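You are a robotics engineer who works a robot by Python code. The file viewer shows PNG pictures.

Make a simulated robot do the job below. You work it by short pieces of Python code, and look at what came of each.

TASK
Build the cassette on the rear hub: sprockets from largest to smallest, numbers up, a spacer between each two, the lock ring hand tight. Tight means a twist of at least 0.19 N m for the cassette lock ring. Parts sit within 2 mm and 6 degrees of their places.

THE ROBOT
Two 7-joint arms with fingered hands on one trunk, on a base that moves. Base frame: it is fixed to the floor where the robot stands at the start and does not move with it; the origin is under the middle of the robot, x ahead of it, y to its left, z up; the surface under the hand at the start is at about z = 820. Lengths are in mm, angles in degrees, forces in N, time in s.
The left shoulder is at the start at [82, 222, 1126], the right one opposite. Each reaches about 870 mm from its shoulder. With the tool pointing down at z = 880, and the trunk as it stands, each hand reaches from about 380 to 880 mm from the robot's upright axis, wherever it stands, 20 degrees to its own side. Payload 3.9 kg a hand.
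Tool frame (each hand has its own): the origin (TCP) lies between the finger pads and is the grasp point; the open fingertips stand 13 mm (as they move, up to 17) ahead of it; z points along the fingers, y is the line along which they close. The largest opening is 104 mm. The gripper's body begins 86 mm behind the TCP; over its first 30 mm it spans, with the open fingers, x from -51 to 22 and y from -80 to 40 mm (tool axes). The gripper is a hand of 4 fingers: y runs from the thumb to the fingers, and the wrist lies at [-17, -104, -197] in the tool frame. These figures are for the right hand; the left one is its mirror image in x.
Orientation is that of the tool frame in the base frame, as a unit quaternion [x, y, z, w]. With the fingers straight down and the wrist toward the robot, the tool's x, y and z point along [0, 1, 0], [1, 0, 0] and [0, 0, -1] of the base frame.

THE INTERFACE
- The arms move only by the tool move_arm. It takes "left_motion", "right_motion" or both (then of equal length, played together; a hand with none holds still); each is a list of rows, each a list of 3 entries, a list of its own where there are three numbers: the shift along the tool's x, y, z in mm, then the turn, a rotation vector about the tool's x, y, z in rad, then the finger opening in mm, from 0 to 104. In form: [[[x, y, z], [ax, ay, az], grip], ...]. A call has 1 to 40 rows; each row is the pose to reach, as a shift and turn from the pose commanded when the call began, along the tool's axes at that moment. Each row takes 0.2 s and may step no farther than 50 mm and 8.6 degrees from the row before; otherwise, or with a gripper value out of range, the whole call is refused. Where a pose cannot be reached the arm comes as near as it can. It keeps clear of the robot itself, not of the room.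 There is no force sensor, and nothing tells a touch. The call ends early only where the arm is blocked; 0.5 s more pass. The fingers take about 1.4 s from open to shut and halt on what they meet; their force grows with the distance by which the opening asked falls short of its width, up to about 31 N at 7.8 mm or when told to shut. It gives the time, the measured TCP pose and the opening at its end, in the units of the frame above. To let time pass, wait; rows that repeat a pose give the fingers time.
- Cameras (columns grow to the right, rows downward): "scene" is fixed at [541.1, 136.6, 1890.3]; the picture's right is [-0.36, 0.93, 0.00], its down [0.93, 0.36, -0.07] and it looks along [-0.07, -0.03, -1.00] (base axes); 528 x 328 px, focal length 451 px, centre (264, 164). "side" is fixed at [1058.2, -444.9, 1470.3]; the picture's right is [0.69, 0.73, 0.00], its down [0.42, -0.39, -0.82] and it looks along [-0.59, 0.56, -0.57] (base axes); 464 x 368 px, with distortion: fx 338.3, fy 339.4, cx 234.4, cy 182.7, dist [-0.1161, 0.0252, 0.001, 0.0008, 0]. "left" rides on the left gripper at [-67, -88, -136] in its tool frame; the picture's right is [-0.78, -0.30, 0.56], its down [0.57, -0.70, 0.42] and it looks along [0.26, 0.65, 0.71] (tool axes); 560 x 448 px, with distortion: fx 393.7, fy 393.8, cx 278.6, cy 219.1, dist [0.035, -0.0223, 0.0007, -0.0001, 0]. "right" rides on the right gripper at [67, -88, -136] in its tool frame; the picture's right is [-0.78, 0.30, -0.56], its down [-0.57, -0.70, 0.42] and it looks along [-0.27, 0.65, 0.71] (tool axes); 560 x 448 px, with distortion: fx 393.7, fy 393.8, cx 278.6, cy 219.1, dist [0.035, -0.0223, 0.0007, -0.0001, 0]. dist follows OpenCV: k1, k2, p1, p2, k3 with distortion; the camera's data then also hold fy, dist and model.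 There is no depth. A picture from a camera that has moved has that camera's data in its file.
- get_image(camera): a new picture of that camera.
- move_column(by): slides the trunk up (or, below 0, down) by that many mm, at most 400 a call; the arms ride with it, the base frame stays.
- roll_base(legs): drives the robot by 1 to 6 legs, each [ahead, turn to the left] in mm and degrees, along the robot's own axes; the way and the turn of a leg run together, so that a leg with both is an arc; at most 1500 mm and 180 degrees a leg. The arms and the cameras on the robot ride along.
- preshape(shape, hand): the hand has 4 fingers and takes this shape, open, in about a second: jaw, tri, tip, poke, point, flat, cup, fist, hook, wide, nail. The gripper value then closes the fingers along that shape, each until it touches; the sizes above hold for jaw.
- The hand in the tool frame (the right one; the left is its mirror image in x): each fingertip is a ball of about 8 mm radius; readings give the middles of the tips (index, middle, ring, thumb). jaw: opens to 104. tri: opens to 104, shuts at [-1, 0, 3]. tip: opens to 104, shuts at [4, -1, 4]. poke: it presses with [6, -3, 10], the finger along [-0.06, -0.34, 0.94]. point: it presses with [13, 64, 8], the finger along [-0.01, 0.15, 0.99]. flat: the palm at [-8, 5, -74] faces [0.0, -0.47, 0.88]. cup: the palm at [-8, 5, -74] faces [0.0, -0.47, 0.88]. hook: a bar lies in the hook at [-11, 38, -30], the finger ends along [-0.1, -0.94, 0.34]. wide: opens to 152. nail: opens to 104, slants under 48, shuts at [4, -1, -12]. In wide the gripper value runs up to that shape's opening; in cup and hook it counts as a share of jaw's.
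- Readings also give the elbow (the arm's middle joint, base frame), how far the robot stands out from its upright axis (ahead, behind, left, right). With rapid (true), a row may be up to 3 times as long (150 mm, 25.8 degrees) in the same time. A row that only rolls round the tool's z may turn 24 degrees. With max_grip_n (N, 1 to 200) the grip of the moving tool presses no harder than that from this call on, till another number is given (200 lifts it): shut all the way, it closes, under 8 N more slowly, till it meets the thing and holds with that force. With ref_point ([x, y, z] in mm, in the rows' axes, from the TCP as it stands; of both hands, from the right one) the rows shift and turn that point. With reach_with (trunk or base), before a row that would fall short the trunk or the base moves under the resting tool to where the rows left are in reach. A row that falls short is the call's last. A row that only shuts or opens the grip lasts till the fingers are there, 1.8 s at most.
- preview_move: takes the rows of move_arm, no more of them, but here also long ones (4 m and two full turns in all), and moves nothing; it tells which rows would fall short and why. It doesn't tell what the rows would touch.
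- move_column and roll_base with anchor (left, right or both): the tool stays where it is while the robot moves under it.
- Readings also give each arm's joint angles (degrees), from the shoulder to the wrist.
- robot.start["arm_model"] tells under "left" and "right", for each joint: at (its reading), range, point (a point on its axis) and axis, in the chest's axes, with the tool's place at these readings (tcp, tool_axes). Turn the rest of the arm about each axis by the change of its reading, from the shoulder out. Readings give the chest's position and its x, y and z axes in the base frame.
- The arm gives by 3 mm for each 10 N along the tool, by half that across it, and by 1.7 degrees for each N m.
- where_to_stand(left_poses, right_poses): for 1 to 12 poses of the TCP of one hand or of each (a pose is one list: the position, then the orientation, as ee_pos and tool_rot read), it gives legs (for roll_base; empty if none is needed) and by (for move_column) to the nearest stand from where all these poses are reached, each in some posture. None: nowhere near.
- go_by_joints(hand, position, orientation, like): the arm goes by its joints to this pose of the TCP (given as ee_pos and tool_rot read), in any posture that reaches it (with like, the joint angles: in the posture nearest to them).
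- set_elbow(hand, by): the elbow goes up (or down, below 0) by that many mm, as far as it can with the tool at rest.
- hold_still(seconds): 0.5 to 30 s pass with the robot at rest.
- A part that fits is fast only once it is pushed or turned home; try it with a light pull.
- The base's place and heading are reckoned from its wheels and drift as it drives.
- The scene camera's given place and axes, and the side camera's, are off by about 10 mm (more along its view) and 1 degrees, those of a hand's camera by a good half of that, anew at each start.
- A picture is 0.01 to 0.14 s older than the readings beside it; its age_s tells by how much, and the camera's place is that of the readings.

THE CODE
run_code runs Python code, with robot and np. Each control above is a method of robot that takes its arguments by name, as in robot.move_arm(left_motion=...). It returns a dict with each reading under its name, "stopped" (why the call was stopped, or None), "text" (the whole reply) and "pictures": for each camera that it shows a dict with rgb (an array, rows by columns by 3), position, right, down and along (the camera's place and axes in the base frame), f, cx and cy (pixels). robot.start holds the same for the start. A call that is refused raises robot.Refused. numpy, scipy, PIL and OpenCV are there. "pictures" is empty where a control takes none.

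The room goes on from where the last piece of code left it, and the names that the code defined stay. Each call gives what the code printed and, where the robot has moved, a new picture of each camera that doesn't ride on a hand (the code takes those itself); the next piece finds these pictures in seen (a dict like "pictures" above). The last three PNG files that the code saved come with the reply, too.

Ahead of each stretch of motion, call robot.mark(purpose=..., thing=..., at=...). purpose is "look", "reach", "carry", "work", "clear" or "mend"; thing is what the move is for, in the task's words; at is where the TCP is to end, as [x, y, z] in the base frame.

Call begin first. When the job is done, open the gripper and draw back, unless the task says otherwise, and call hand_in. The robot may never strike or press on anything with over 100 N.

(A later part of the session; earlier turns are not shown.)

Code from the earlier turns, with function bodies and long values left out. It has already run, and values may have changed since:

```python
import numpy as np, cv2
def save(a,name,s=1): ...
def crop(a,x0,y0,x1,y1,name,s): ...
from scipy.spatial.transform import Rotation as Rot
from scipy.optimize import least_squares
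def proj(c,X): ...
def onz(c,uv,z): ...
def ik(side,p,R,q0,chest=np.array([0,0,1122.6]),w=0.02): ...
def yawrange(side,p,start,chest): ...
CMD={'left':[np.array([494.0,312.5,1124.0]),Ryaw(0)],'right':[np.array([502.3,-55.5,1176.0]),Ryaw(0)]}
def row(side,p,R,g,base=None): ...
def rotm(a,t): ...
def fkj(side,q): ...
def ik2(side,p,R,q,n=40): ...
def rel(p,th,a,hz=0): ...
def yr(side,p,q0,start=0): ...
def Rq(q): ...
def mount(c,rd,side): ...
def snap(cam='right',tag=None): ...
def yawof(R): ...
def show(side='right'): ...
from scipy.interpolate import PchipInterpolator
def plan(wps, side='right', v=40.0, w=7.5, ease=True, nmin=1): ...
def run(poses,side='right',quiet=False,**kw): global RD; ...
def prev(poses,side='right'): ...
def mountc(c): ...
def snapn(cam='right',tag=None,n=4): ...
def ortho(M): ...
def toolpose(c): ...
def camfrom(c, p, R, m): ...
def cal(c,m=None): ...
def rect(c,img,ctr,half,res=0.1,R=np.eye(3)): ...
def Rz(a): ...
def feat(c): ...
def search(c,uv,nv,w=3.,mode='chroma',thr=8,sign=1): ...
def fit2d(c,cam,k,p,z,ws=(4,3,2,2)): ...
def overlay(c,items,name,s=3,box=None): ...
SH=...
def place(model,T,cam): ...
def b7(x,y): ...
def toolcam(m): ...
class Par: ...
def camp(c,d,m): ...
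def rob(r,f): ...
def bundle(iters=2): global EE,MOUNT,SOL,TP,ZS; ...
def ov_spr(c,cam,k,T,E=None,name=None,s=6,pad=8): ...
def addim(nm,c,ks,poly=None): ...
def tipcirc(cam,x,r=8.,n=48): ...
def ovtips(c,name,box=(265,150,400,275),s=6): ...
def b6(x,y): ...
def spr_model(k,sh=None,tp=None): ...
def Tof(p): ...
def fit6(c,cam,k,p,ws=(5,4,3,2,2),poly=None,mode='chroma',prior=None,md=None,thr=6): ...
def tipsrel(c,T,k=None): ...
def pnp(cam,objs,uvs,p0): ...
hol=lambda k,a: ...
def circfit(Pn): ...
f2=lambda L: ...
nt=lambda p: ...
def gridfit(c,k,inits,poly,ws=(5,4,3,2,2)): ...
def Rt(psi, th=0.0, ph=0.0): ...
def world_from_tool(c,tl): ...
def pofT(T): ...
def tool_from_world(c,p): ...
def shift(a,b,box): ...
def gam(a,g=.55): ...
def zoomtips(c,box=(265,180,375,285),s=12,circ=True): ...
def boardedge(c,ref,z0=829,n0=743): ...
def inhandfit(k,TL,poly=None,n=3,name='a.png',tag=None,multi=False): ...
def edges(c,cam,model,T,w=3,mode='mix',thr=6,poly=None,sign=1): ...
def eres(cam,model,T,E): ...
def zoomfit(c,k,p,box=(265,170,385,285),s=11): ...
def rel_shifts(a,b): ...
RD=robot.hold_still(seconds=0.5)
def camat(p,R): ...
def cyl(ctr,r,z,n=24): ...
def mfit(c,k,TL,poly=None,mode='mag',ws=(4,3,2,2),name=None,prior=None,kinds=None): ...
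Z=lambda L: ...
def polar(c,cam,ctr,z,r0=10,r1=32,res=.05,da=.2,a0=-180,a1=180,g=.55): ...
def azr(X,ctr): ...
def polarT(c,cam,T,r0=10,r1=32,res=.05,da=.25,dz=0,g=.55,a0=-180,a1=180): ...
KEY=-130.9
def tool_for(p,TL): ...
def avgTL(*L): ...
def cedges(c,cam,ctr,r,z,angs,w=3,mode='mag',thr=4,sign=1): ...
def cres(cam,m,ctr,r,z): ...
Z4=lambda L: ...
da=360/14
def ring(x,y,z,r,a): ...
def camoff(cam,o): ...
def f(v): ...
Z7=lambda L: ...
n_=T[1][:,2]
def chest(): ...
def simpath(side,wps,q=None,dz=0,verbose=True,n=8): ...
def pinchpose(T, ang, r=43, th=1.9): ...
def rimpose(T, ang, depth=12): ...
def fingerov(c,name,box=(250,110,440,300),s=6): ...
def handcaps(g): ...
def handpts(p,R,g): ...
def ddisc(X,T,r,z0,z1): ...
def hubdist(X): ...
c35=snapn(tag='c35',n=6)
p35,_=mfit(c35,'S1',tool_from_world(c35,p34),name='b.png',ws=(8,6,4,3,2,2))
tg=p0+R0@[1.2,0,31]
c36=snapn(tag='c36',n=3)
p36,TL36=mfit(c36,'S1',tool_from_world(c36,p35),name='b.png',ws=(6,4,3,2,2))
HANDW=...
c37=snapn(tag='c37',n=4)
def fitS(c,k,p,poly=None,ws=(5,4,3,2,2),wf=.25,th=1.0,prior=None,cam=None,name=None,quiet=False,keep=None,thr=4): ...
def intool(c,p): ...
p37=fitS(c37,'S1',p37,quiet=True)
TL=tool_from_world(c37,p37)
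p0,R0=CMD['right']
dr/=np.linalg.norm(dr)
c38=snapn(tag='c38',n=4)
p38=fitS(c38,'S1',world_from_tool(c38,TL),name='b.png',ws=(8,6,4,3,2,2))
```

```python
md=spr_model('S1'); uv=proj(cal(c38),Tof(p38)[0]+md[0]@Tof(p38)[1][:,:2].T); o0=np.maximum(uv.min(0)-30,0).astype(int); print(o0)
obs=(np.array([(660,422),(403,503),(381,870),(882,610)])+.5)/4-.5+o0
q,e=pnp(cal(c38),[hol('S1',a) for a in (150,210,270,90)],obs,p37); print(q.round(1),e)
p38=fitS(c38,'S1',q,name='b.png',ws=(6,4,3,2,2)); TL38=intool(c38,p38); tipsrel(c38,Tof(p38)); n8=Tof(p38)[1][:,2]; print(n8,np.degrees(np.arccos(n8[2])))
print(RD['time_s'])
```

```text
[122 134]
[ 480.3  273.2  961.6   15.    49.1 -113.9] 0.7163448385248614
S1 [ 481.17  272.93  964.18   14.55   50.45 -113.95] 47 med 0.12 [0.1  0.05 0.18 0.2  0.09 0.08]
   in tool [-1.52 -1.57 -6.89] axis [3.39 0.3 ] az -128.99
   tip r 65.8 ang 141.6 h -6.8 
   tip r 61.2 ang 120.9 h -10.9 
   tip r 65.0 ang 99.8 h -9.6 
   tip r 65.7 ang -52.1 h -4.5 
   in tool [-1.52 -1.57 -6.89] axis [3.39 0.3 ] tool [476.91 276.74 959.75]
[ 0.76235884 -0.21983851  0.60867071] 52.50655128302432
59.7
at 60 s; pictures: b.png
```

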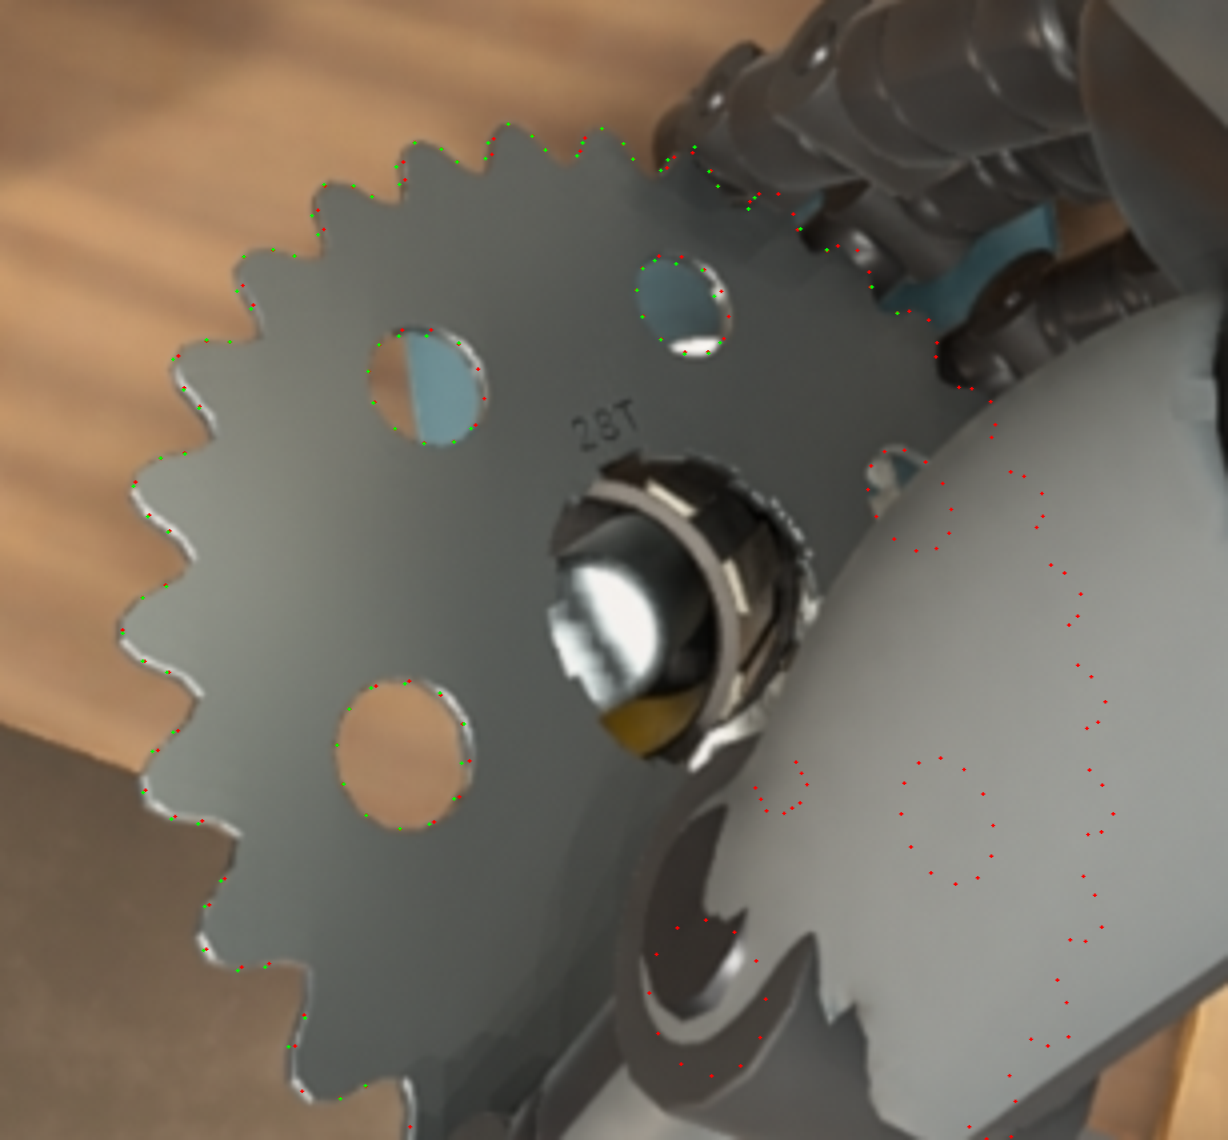

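```python
def hubpts(h,key=KEY):
    x,y,z=h; L=[cyl(h,16.05,z,48),cyl(h,13.65,z,48),cyl(h,8.1,z+.75,24)]
    for k in range(9):
        a=np.radians(key+20+40*k+np.array([-9.7,0,9.7])); L.append(np.c_[x+17.1*np.cos(a),y+17.1*np.sin(a),np.full(3,z-1.7)])
    return np.vstack(L)
def ovhub(c,h,s=9,half=36,cam=None,extra=[]):
    cam=cam or cal(c); uv=proj(cam,hubpts(h)); m=proj(cam,h)[0].astype(int); cc=dict(c); cc['rgb']=gam(c['rgb'],.6)
    return overlay(cc,[(uv,(255,0,0))]+extra,None,s,(m[0]-half,m[1]-half,m[0]+half,m[1]+half))
Hh=np.array([470.8,277.5,965.5])
save(np.hstack([ovhub(c35,Hh),ovhub(c38,Hh)]),'a.png')
def platehub(p,h,k='S1'):
    T=Tof(p); X=np.vstack([cyl(h,16.1,h[2],72),cyl(h,8.1,h[2]+.8,36)]+[cyl(h,17.2,h[2]-d,72) for d in (1.7,5,10,15,20,25,30)]+[cyl(h,28.3,h[2]-34.8,72)])
    l=(X-T[0])@T[1]; r=np.hypot(l[:,0],l[:,1]); dr=np.maximum(np.maximum(16.4-r,r-SH[k][0]),0); dz=np.maximum(np.maximum(l[:,2],-1.8-l[:,2]),0); return np.hypot(dr,dz).min()
W=np.array([p38,[482,273.5,968,13,45,-116],[480.5,274.8,971.5,9,32,-120],[475,276.5,973,3.7,13,-126.5],[471,277.5,971.5,0,0,KEY]])
u=np.r_[0,np.cumsum(np.maximum(np.linalg.norm(np.diff(W[:,3:6],axis=0),axis=1)/6.5,1))]; F=PchipInterpolator(u,W); t=np.linspace(0,1,11); t=t-.25*np.sin(2*np.pi*t)/(2*np.pi)
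Q=F(t*u[-1])
for q in Q: print(q.round(1),round(platehub(q,Hh),1))
```

```text
[ 481.2  272.9  964.2   14.5   50.5 -113.9] 0.5
[ 481.9  273.3  967.    13.6   46.9 -115.3] 2.2
[ 481.9  273.7  968.9   12.3   42.8 -116.7] 3.3
[ 481.4  274.2  970.4   10.7   37.6 -118.3] 4.0
[ 480.5  274.8  971.5    8.9   31.7 -120.1] 4.5
[ 479.   275.4  972.3    7.1   25.5 -122.2] 4.4
[ 477.   276.   972.8    5.4   19.2 -124.4] 4.3
[ 475.1  276.5  973.     3.8   13.3 -126.4] 4.1
[ 473.6  276.9  972.8    2.4    8.3 -128.1] 4.0
[ 472.2  277.2  972.2    1.1    3.9 -129.6] 4.1
[ 471.   277.5  971.5    0.     0.  -130.9] 4.2
at 60 s; pictures: a.png
```

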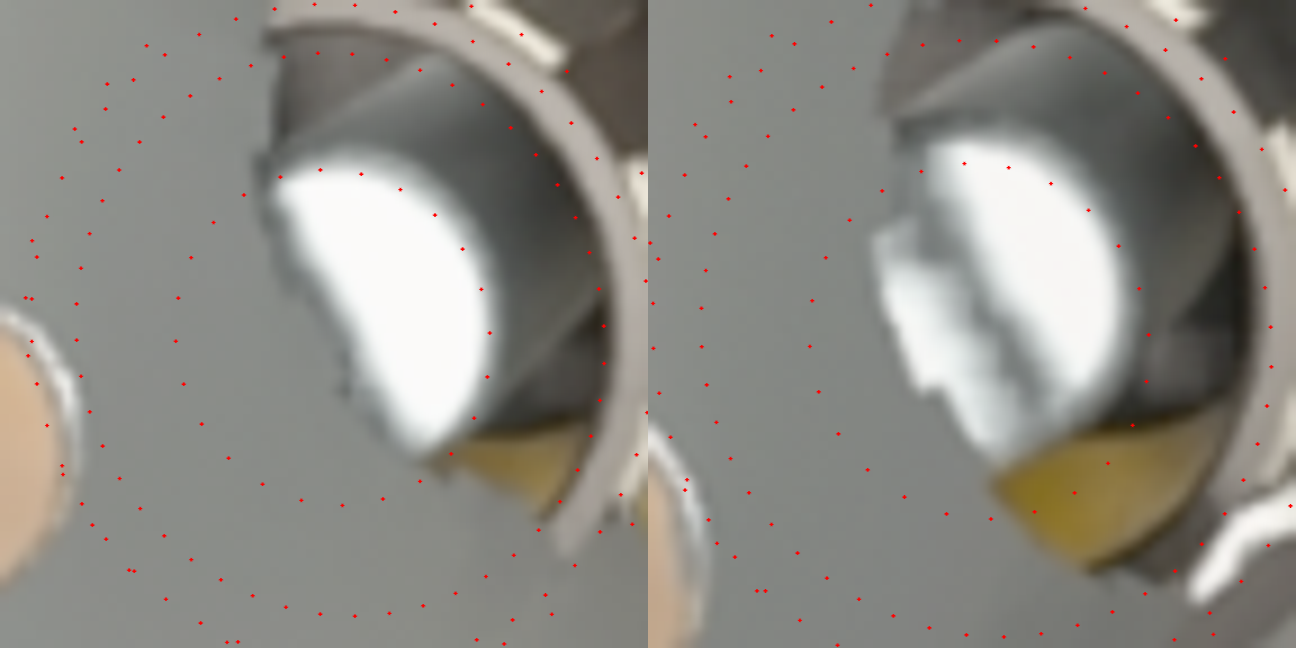

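```python
TL=TL38; p0,R0=CMD['right']; a0=tool_for(Q[0],TL); off0=p0-a0[0]; dR=R0@a0[1].T; print(off0,np.degrees(Rot.from_matrix(dR).as_rotvec()))
P=[]
for i,q in enumerate(Q[1:]):
    p,R=tool_for(q,TL); w=(i+1)/10; P.append((p+off0*(1-w)+np.array([1,.8,0])*w+np.array([1,-.3,.5])*np.sin(np.pi*min(1,w*1.3)),R,101))
print([round(np.degrees(Rot.from_matrix(a[1].T@b[1]).magnitude()),1) for a,b in zip([(p0,R0)]+P[:-1],P)])
run(P)
c39=snapn(tag='c39',n=6); crop(gam(c39['rgb'],.7),130,150,400,448,'a.png',4)
p39=fitS(c39,'S1',world_from_tool(c39,TL),name='b.png',ws=(8,6,4,3,2,2)); TL39=intool(c39,p39); tipsrel(c39,Tof(p39))
```

```text
[0.6744175  0.34025749 0.8974363 ] [0.00411106 0.00100498 0.0148032 ]
[np.float64(3.9), np.float64(4.6), np.float64(5.6), np.float64(6.4), np.float64(6.9), np.float64(6.9), np.float64(6.4), np.float64(5.6), np.float64(4.8), np.float64(4.3)]
t 62.2 stop None pos [472.5, 281.2, 965.4] d [-1.2  1.   0.7] yaw -1.7 drot [-0.06  0.11  0.25] grip 111.0
   tips [[13.7, 60.2, 1.6], [-10.7, 59.0, 3.8], [-33.7, 55.1, 1.1], [-0.1, -65.0, -2.5]] q [113.5, 35.3, -93.7, 95.5, -100.5, 83.7, -67.6] elbow [456.2, -57.5, 1270.8] chest [36.3, 9.4, 1119.4]
S1 [ 471.23  277.08  967.99    0.44   -8.04 -128.99] 20 med 0.50 [0.16 0.1  0.34 0.52 0.27 0.18]
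   in tool [-3.61 -1.24 -3.49] axis [ 2.7 -7.8] az -126.80
   tip r 62.8 ang 143.4 h -12.6 
   tip r 59.0 ang 120.6 h -15.7 
   tip r 62.6 ang 98.7 h -13.6 
   tip r 63.4 ang -56.1 h 7.9 
   in tool [-3.61 -1.24 -3.49] axis [ 2.7 -7.8] tool [472.6  280.85 964.72]
at 62 s; pictures: scene, side, a.png, b.png
```

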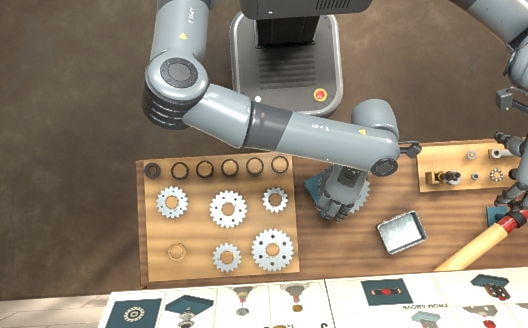

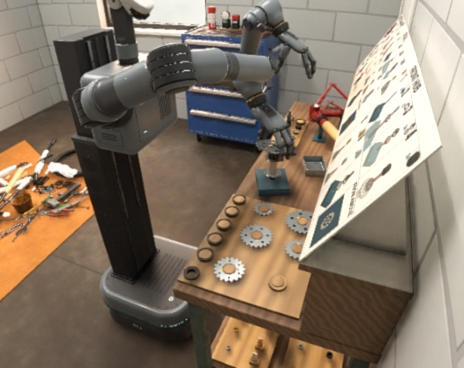

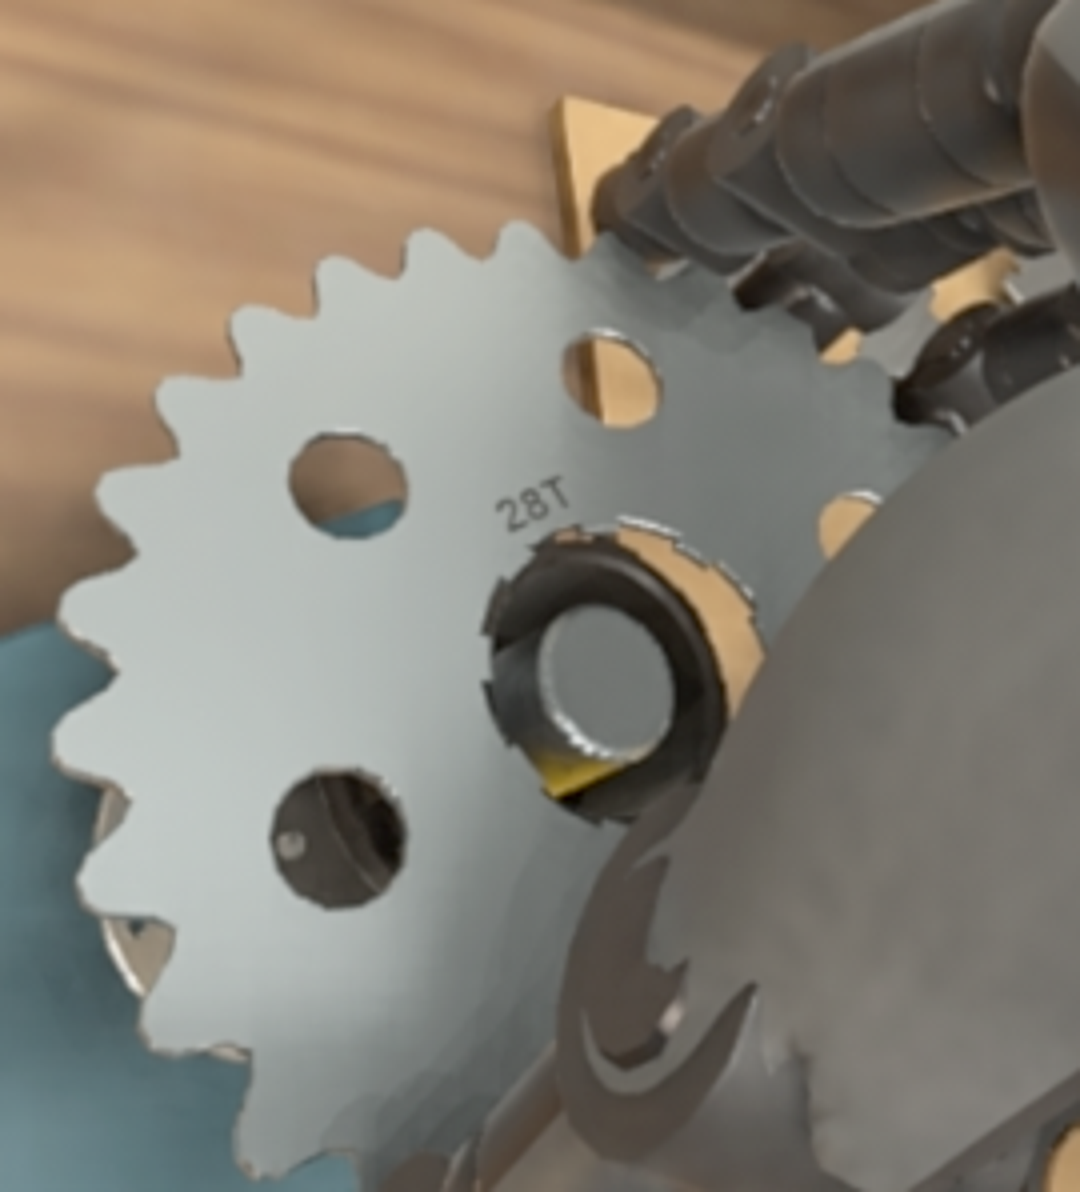

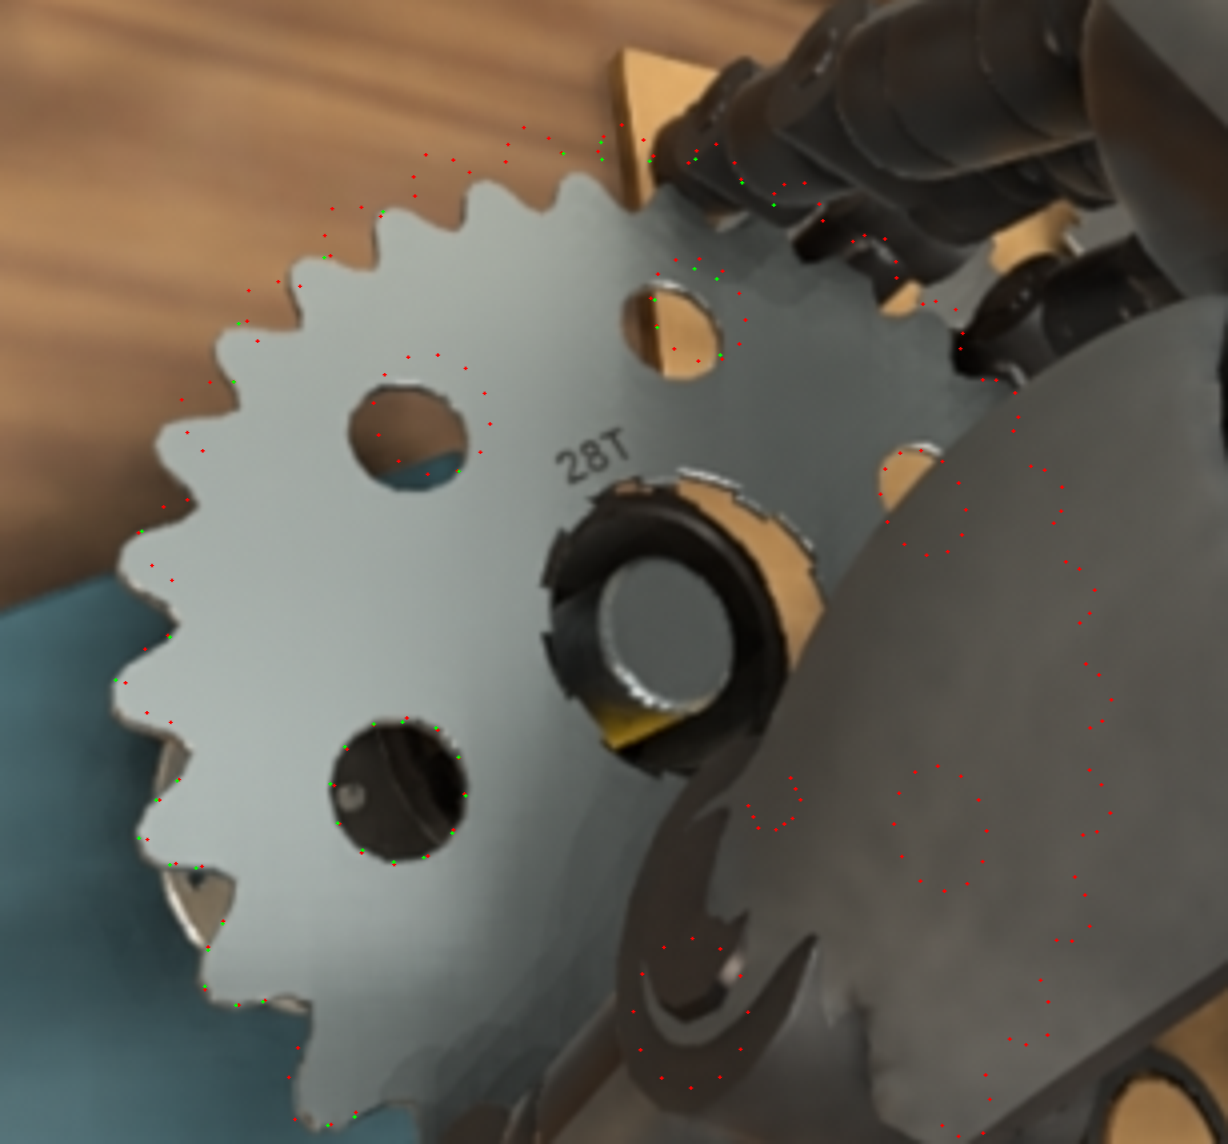

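```python
Zc=lambda L,o,s: (np.array(L,float)+.5)/s-.5+o
obs=Zc([(613,378),(349,485),(339,838),(860,538)],[130,150],4)
q,e=pnp(cal(c39),[hol('S1',a) for a in (150,210,270,90)],obs,p39); print(q.round(1),e)
p39=fitS(c39,'S1',q,name='b.png',ws=(6,4,3,2,2)); TL39=intool(c39,p39); tipsrel(c39,Tof(p39))
save(ovhub(c39,Hh,11,45),'a.png')
sd3=snapn('side',n=6); crop(sd3['rgb'],240,115,310,185,'c.png',12)
```

```text
[ 472.9  276.5  965.5  -10.    -2.8 -128.9] 0.7289466519798111
S1 [ 471.23  277.49  968.87  -10.87    0.29 -129.57] 54 med 0.13 [0.11 0.07 0.27 0.16 0.16 0.04]
   in tool [-3.15 -1.25 -4.35] axis [14.15  0.15] az -128.64
   tip r 64.0 ang 143.9 h -1.4 
   tip r 60.5 ang 122.7 h -9.6 
   tip r 63.1 ang 101.1 h -12.7 
   tip r 63.8 ang -55.3 h -1.2 
   in tool [-3.15 -1.25 -4.35] axis [14.15  0.15] tool [472.6  280.85 964.72]
at 62 s; pictures: b.png, a.png, c.png
```

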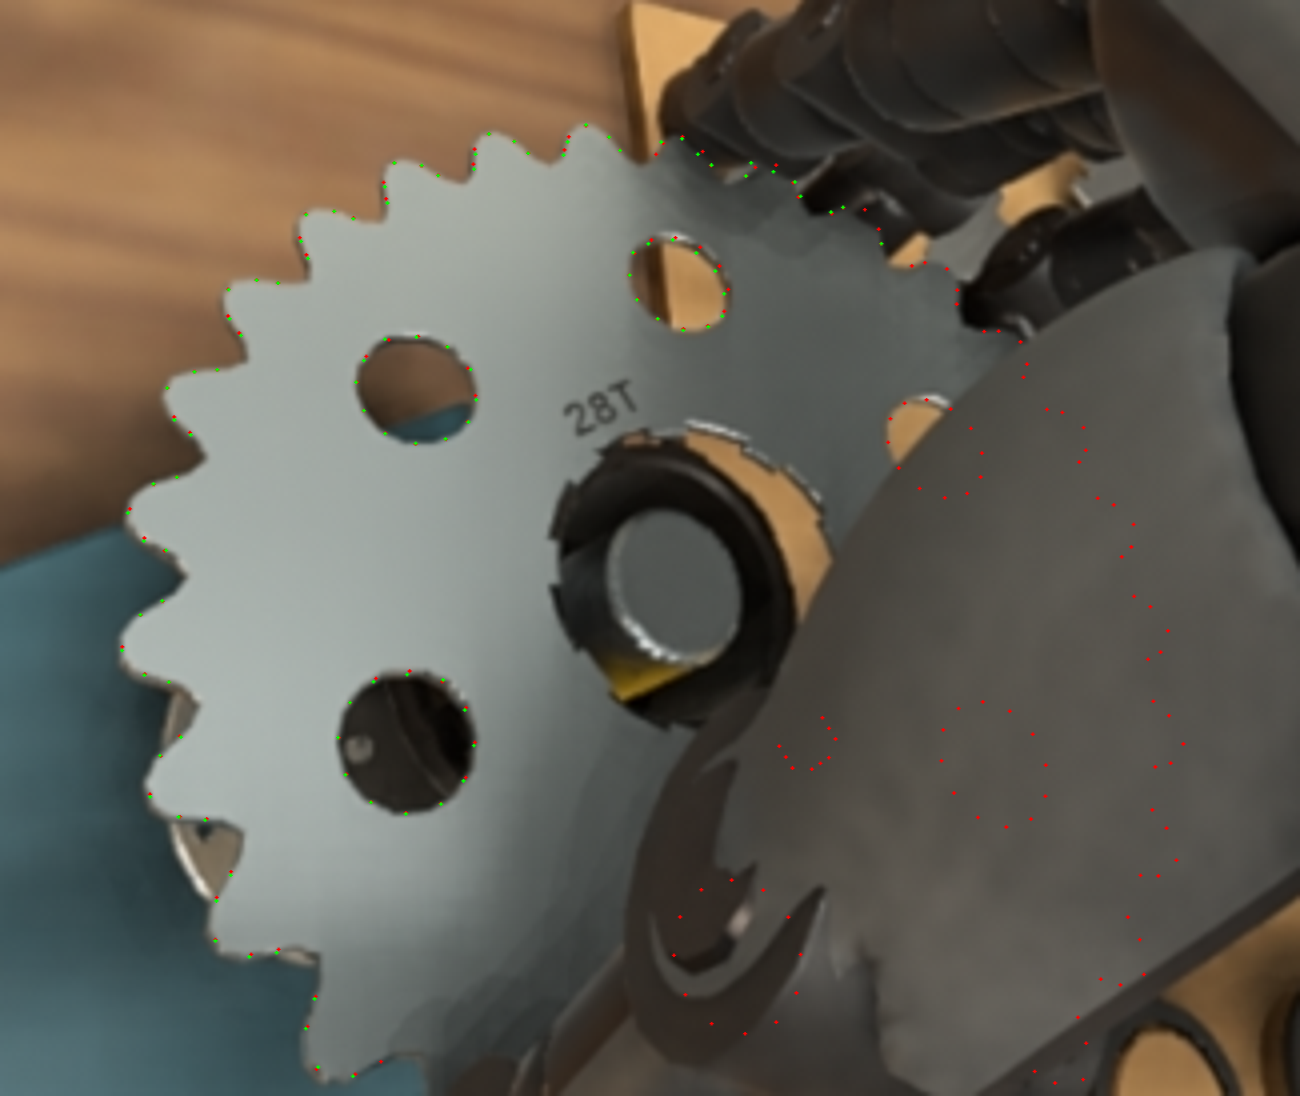

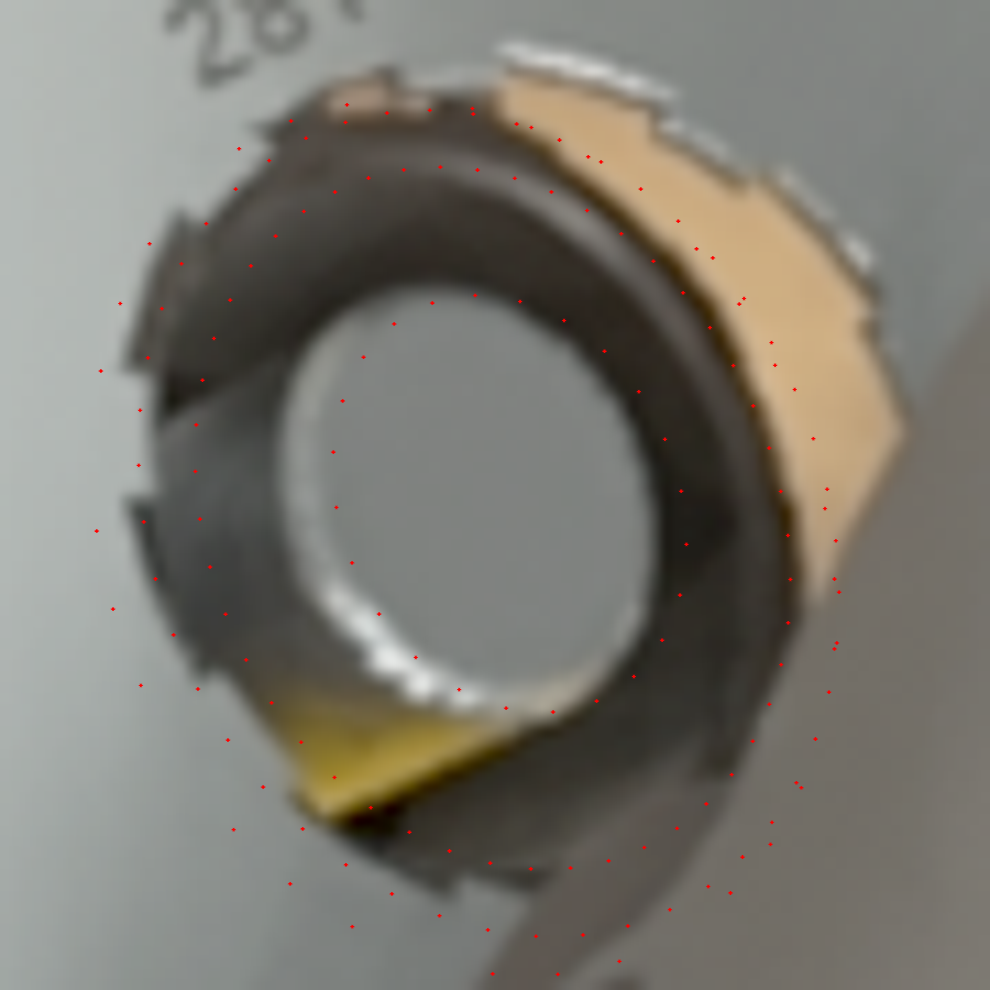

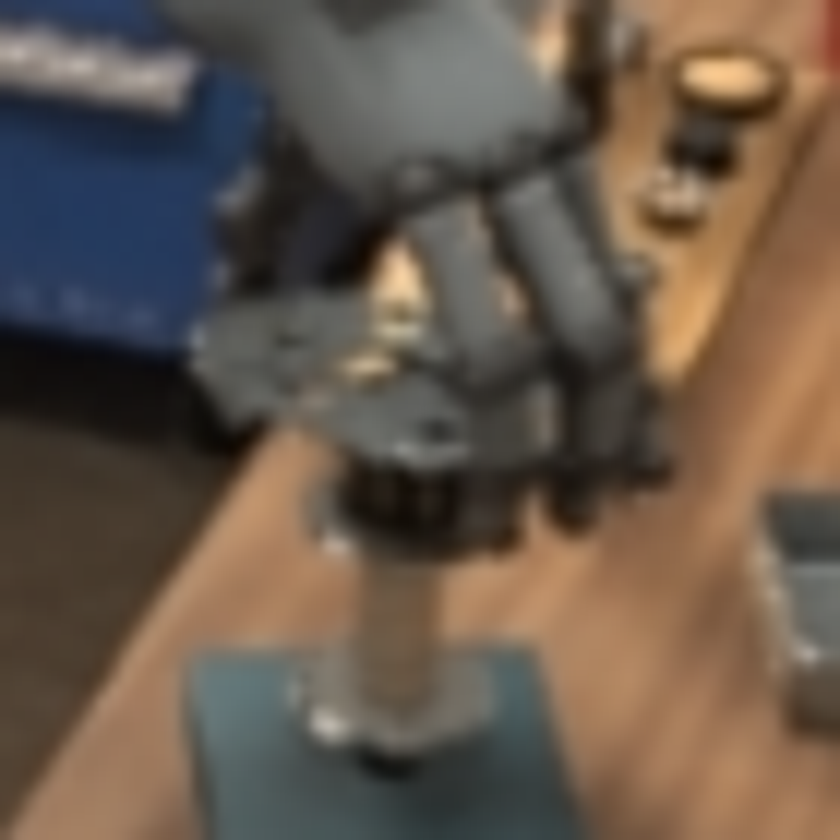

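```python
cm9=cal(c39); m=proj(cm9,Hh)[0].astype(int); o=m-45
ax39=Zc([(335,315),(430,287),(560,330),(640,430),(660,550)],o,11); ro39=Zc([(500,113),(600,180),(700,275),(770,420),(803,580)],o,11)
fh=Zc([(290,845)],[130,150],4); print(azr(onz(cm9,fh,965.5-34.8),Hh), 36.38+da*np.arange(5))
def hubfit(c,h,cam=None,angs_ax=None,angs_ro=None,holes=[],zprior=(965.5,1.0),ws=(4,2.5,2),quiet=False):
    cam=cam or cal(c); h=np.array(h,float)
    for w in ws:
        A=cedges(c,cam,h,8.1,h[2]+.75,angs_ax,w); B=cedges(c,cam,h,16.05,h[2],angs_ro,w)
        def f(v):
            r=[rob(cres(cam,A,v,8.1,v[2]+.75)/.12,1),rob(cres(cam,B,v,16.05,v[2])/.12,1),[(v[2]-zprior[0])/zprior[1]]]
            for uv,a in holes: r.append((proj(cam,ring(v[0],v[1],v[2]-34.8,23.7,np.array([a])))-uv).ravel()/.4)
            return np.concatenate(r)
        s=least_squares(f,h); h=s.x
    if not quiet: print('hub',h.round(2),len(A),len(B),np.sqrt(np.diag(np.linalg.inv(s.jac.T@s.jac))).round(2),(s.fun*.12).round(2))
    return h
v=cm9['position']-Hh; azc=np.degrees(np.arctan2(v[1],v[0])); print(azc,v)
h39=hubfit(c39,Hh+[0,1.3,0],angs_ax=azc+180+np.arange(-70,71,10),angs_ro=azc+180+np.arange(-30,41,7),zprior=(965.5,50))
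h39b=hubfit(c39,h39,angs_ax=azc+180+np.arange(-70,71,10),angs_ro=azc+180+np.arange(-30,41,7),zprior=(965.5,.1))
print(azr(onz(cm9,fh,h39b[2]-34.8),h39b))
save(ovhub(c39,h39b,11,45,extra=[(proj(cm9,Tof(p39)[0]+cyl([0,0],16.4,0,60)@Tof(p39)[1].T),(0,255,0))]),'a.png')
```

```text
[[137.31  25.07]] [ 36.38        62.09428571  87.80857143 113.52285714 139.23714286]
139.87212996806105 [-79.63015929  67.12104776 140.14604385]
hub [470.02 278.91 965.39] 15 11 [0.68 0.56 1.07] [ 0.08  0.12  0.01  0.02  0.01 -0.06 -0.    0.1   0.04  0.01 -0.02 -0.07  0.04  0.07  0.1   0.    0.01 -0.18 -0.15 -0.17  0.06  0.1   0.12 -0.09 -0.05  0.
 -0.  ]
hub [469.94 278.97 965.5 ] 15 11 [0.07 0.07 0.1 ] [ 0.08  0.12  0.01  0.02  0.01 -0.06 -0.    0.1   0.04  0.02 -0.02 -0.07  0.04  0.07  0.1  -0.    0.01 -0.18 -0.15 -0.18  0.06  0.1   0.11 -0.09 -0.06 -0.
 -0.  ]
[[138.52  23.45]]
at 62 s; pictures: a.png
```

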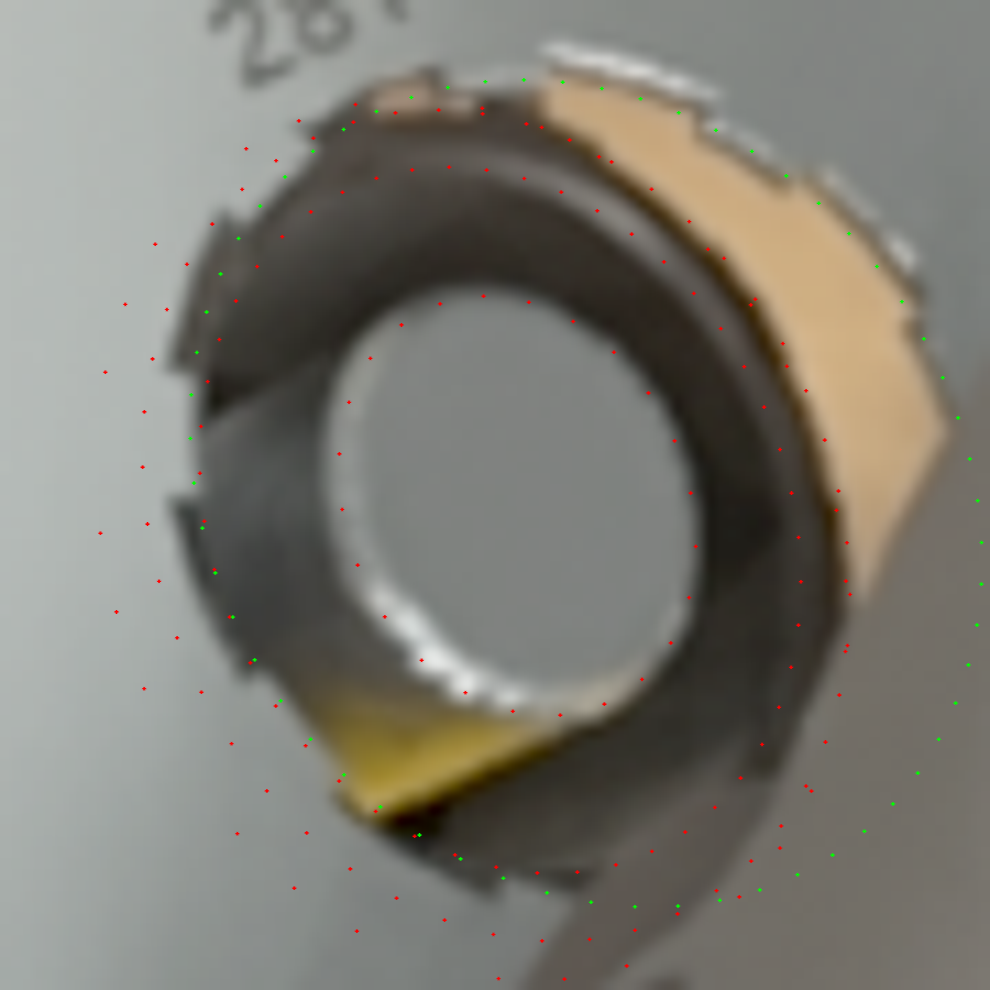

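```python
def relcmd(c,pnow,pdes,side='right'):
    # command that moves the held part from pose pnow (seen in picture c) to pdes
    p0,R0=c['cmd'][side]; A=Tof(pnow); B=Tof(pdes); dR=B[1]@A[1].T
    tp,_=toolpose(c); return p0+(B[0]+dR@(tp-A[0])-tp),dR@R0
hx,hy,hz=h39
Q=[[470.7,278.2,969.2,-7.5,.2,-130],[470.2,278.8,968.6,-3.5,0,-130.6],[hx,hy+.1,967.6,-1,0,KEY],[hx,hy,965.6,-1,0,KEY],[hx,hy,963.5,-1,0,KEY]]
P=[(*relcmd(c39,p39,q),101) for q in Q]
run(P)
c40=snapn(tag='c40',n=6); crop(gam(c40['rgb'],.7),130,150,400,448,'a.png',4)
p40=fitS(c40,'S1',world_from_tool(c40,TL39),name='b.png',ws=(8,6,4,3,2,2)); TL40=intool(c40,p40); tipsrel(c40,Tof(p40))
```

```text
t 63.6 stop None pos [470.9, 281.7, 961.1] d [-1.7 -0.5  1.1] yaw -3.2 drot [ 0.06 -0.01  0.12] grip 111.0
   tips [[13.2, 62.2, 2.5], [-10.7, 59.0, 3.8], [-33.7, 55.1, 1.1], [-0.1, -65.0, -2.5]] q [112.1, 39.7, -93.4, 102.7, -105.9, 78.4, -57.2] elbow [462.4, -77.8, 1267.3] chest [36.2, 9.0, 1119.5]
S1 [ 471.47  276.99  964.83    3.92   -0.26 -130.68] 50 med 0.09 [0.13 0.03 0.29 0.17 0.16 0.04]
   in tool [-3.17 -1.17 -4.72] axis [9.36 0.24] az -127.99
   tip r 65.7 ang 142.9 h -4.2 
   tip r 60.5 ang 121.9 h -9.4 
   tip r 63.4 ang 100.2 h -10.5 
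   tip r 63.9 ang -55.4 h -2.0 
   in tool [-3.17 -1.17 -4.72] axis [9.36 0.24] tool [472.88 281.1  960.97]
at 64 s; pictures: scene, side, a.png, b.png
```

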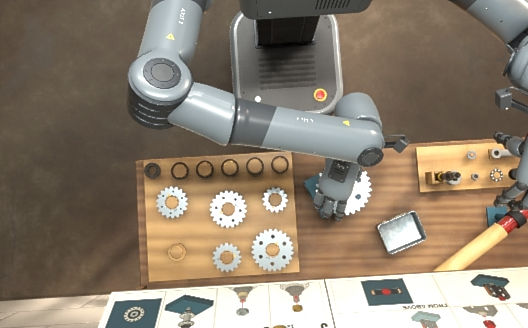

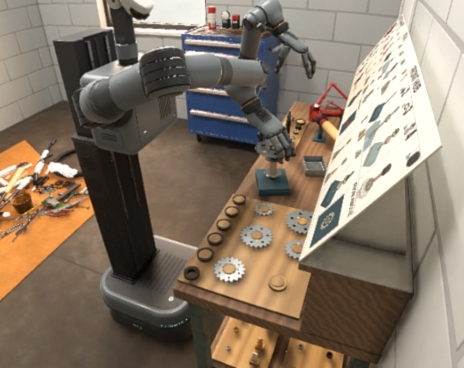

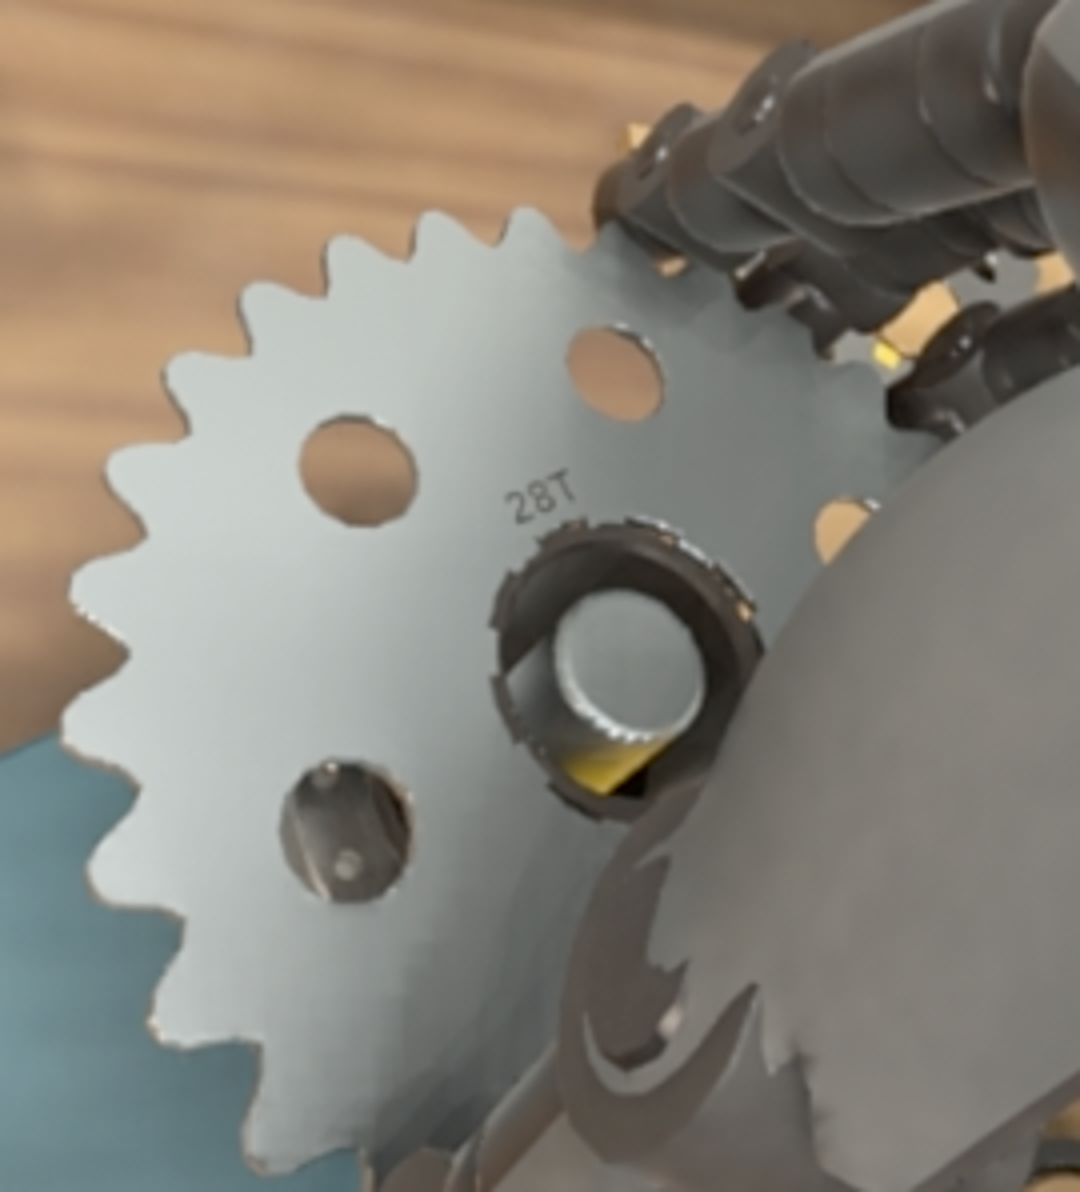

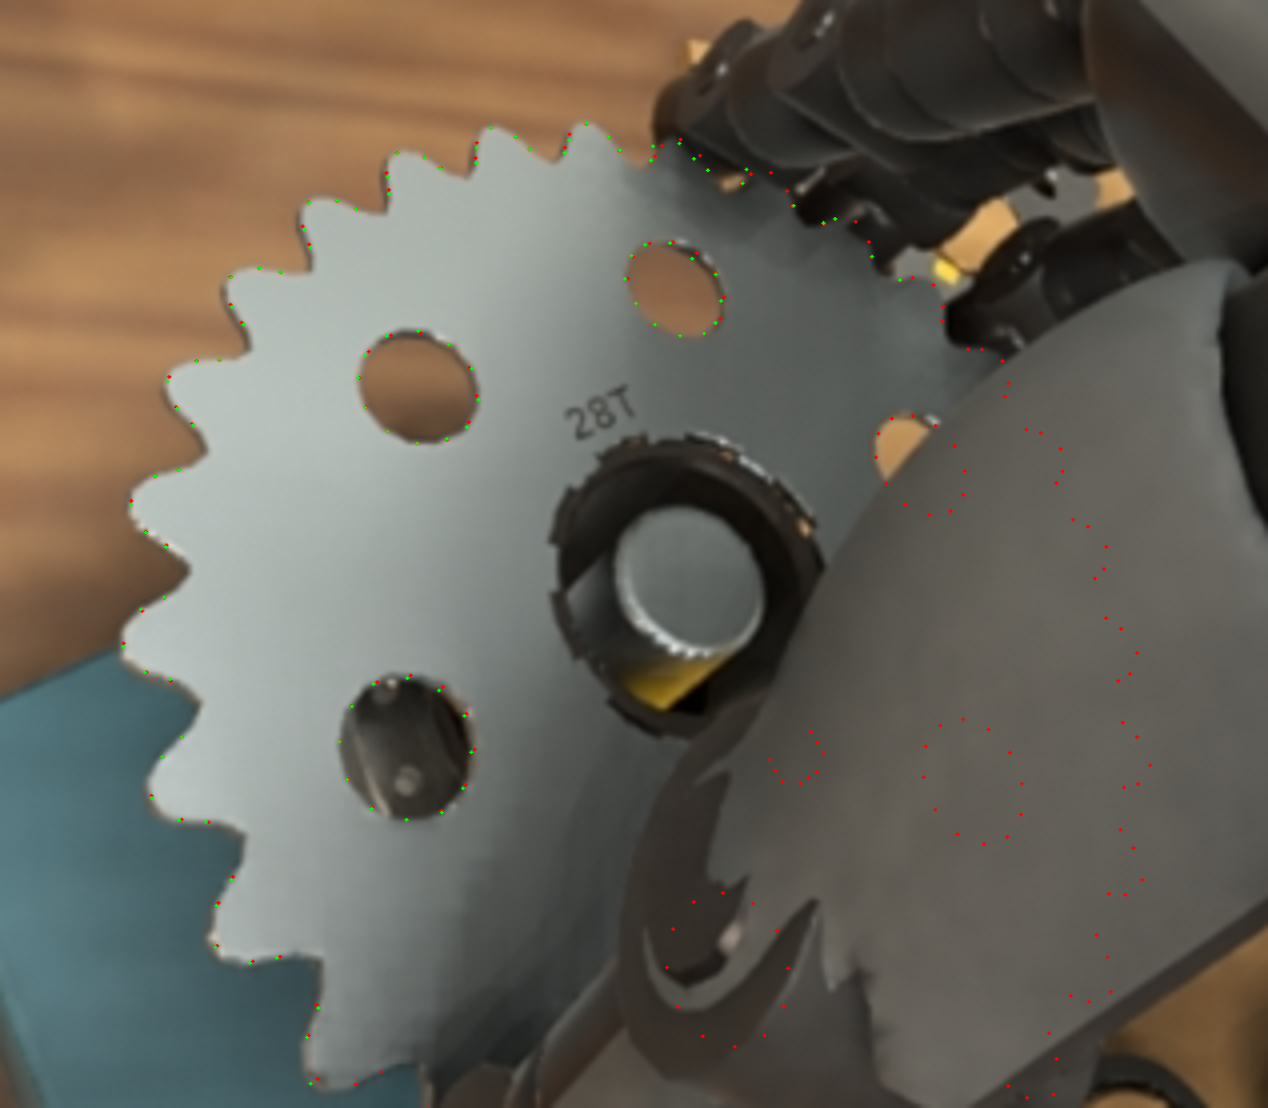

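```python
cm0=cal(c40); v=cm0['position']-Hh; azc=np.degrees(np.arctan2(v[1],v[0])); print(azc,v)
m=proj(cm0,h39)[0].astype(int)
A=cedges(c40,cm0,[471,277.5],8.1,966.1,azc+180+np.arange(-80,81,10),4)
for z in (964.5,965.5,966.5):
    X=onz(cm0,A,z+.75); s=least_squares(lambda v:np.linalg.norm(X[:,:2]-v,axis=1)-8.1,[471,277]); print(z,s.x.round(2),np.abs(s.fun).max().round(2))
fh=Zc([(346,865),(326,773)],[130,150],4)
h40=np.r_[s.x+[.55,-.55],965.5]; print(azr(onz(cm0,fh,h40[2]-34.8),h40))
T0=Tof(p40)
save(ovhub(c40,h40,13,45,extra=[(proj(cm0,T0[0]+cyl([0,0],16.4,0,60)@T0[1].T),(0,255,0))]),'a.png')
crop(gam(c40['rgb'],.55),m[0]-45,m[1]-45,m[0]+45,m[1]+45,'b.png',13)
```

```text
151.00132979425737 [-79.49926602  44.06475072 144.69225772]
964.5 [471.51 277.87] 0.23
965.5 [470.89 278.2 ] 0.19
966.5 [470.28 278.54] 0.15
[[137.29  23.96]
 [111.91  23.78]]
at 64 s; pictures: a.png, b.png
```

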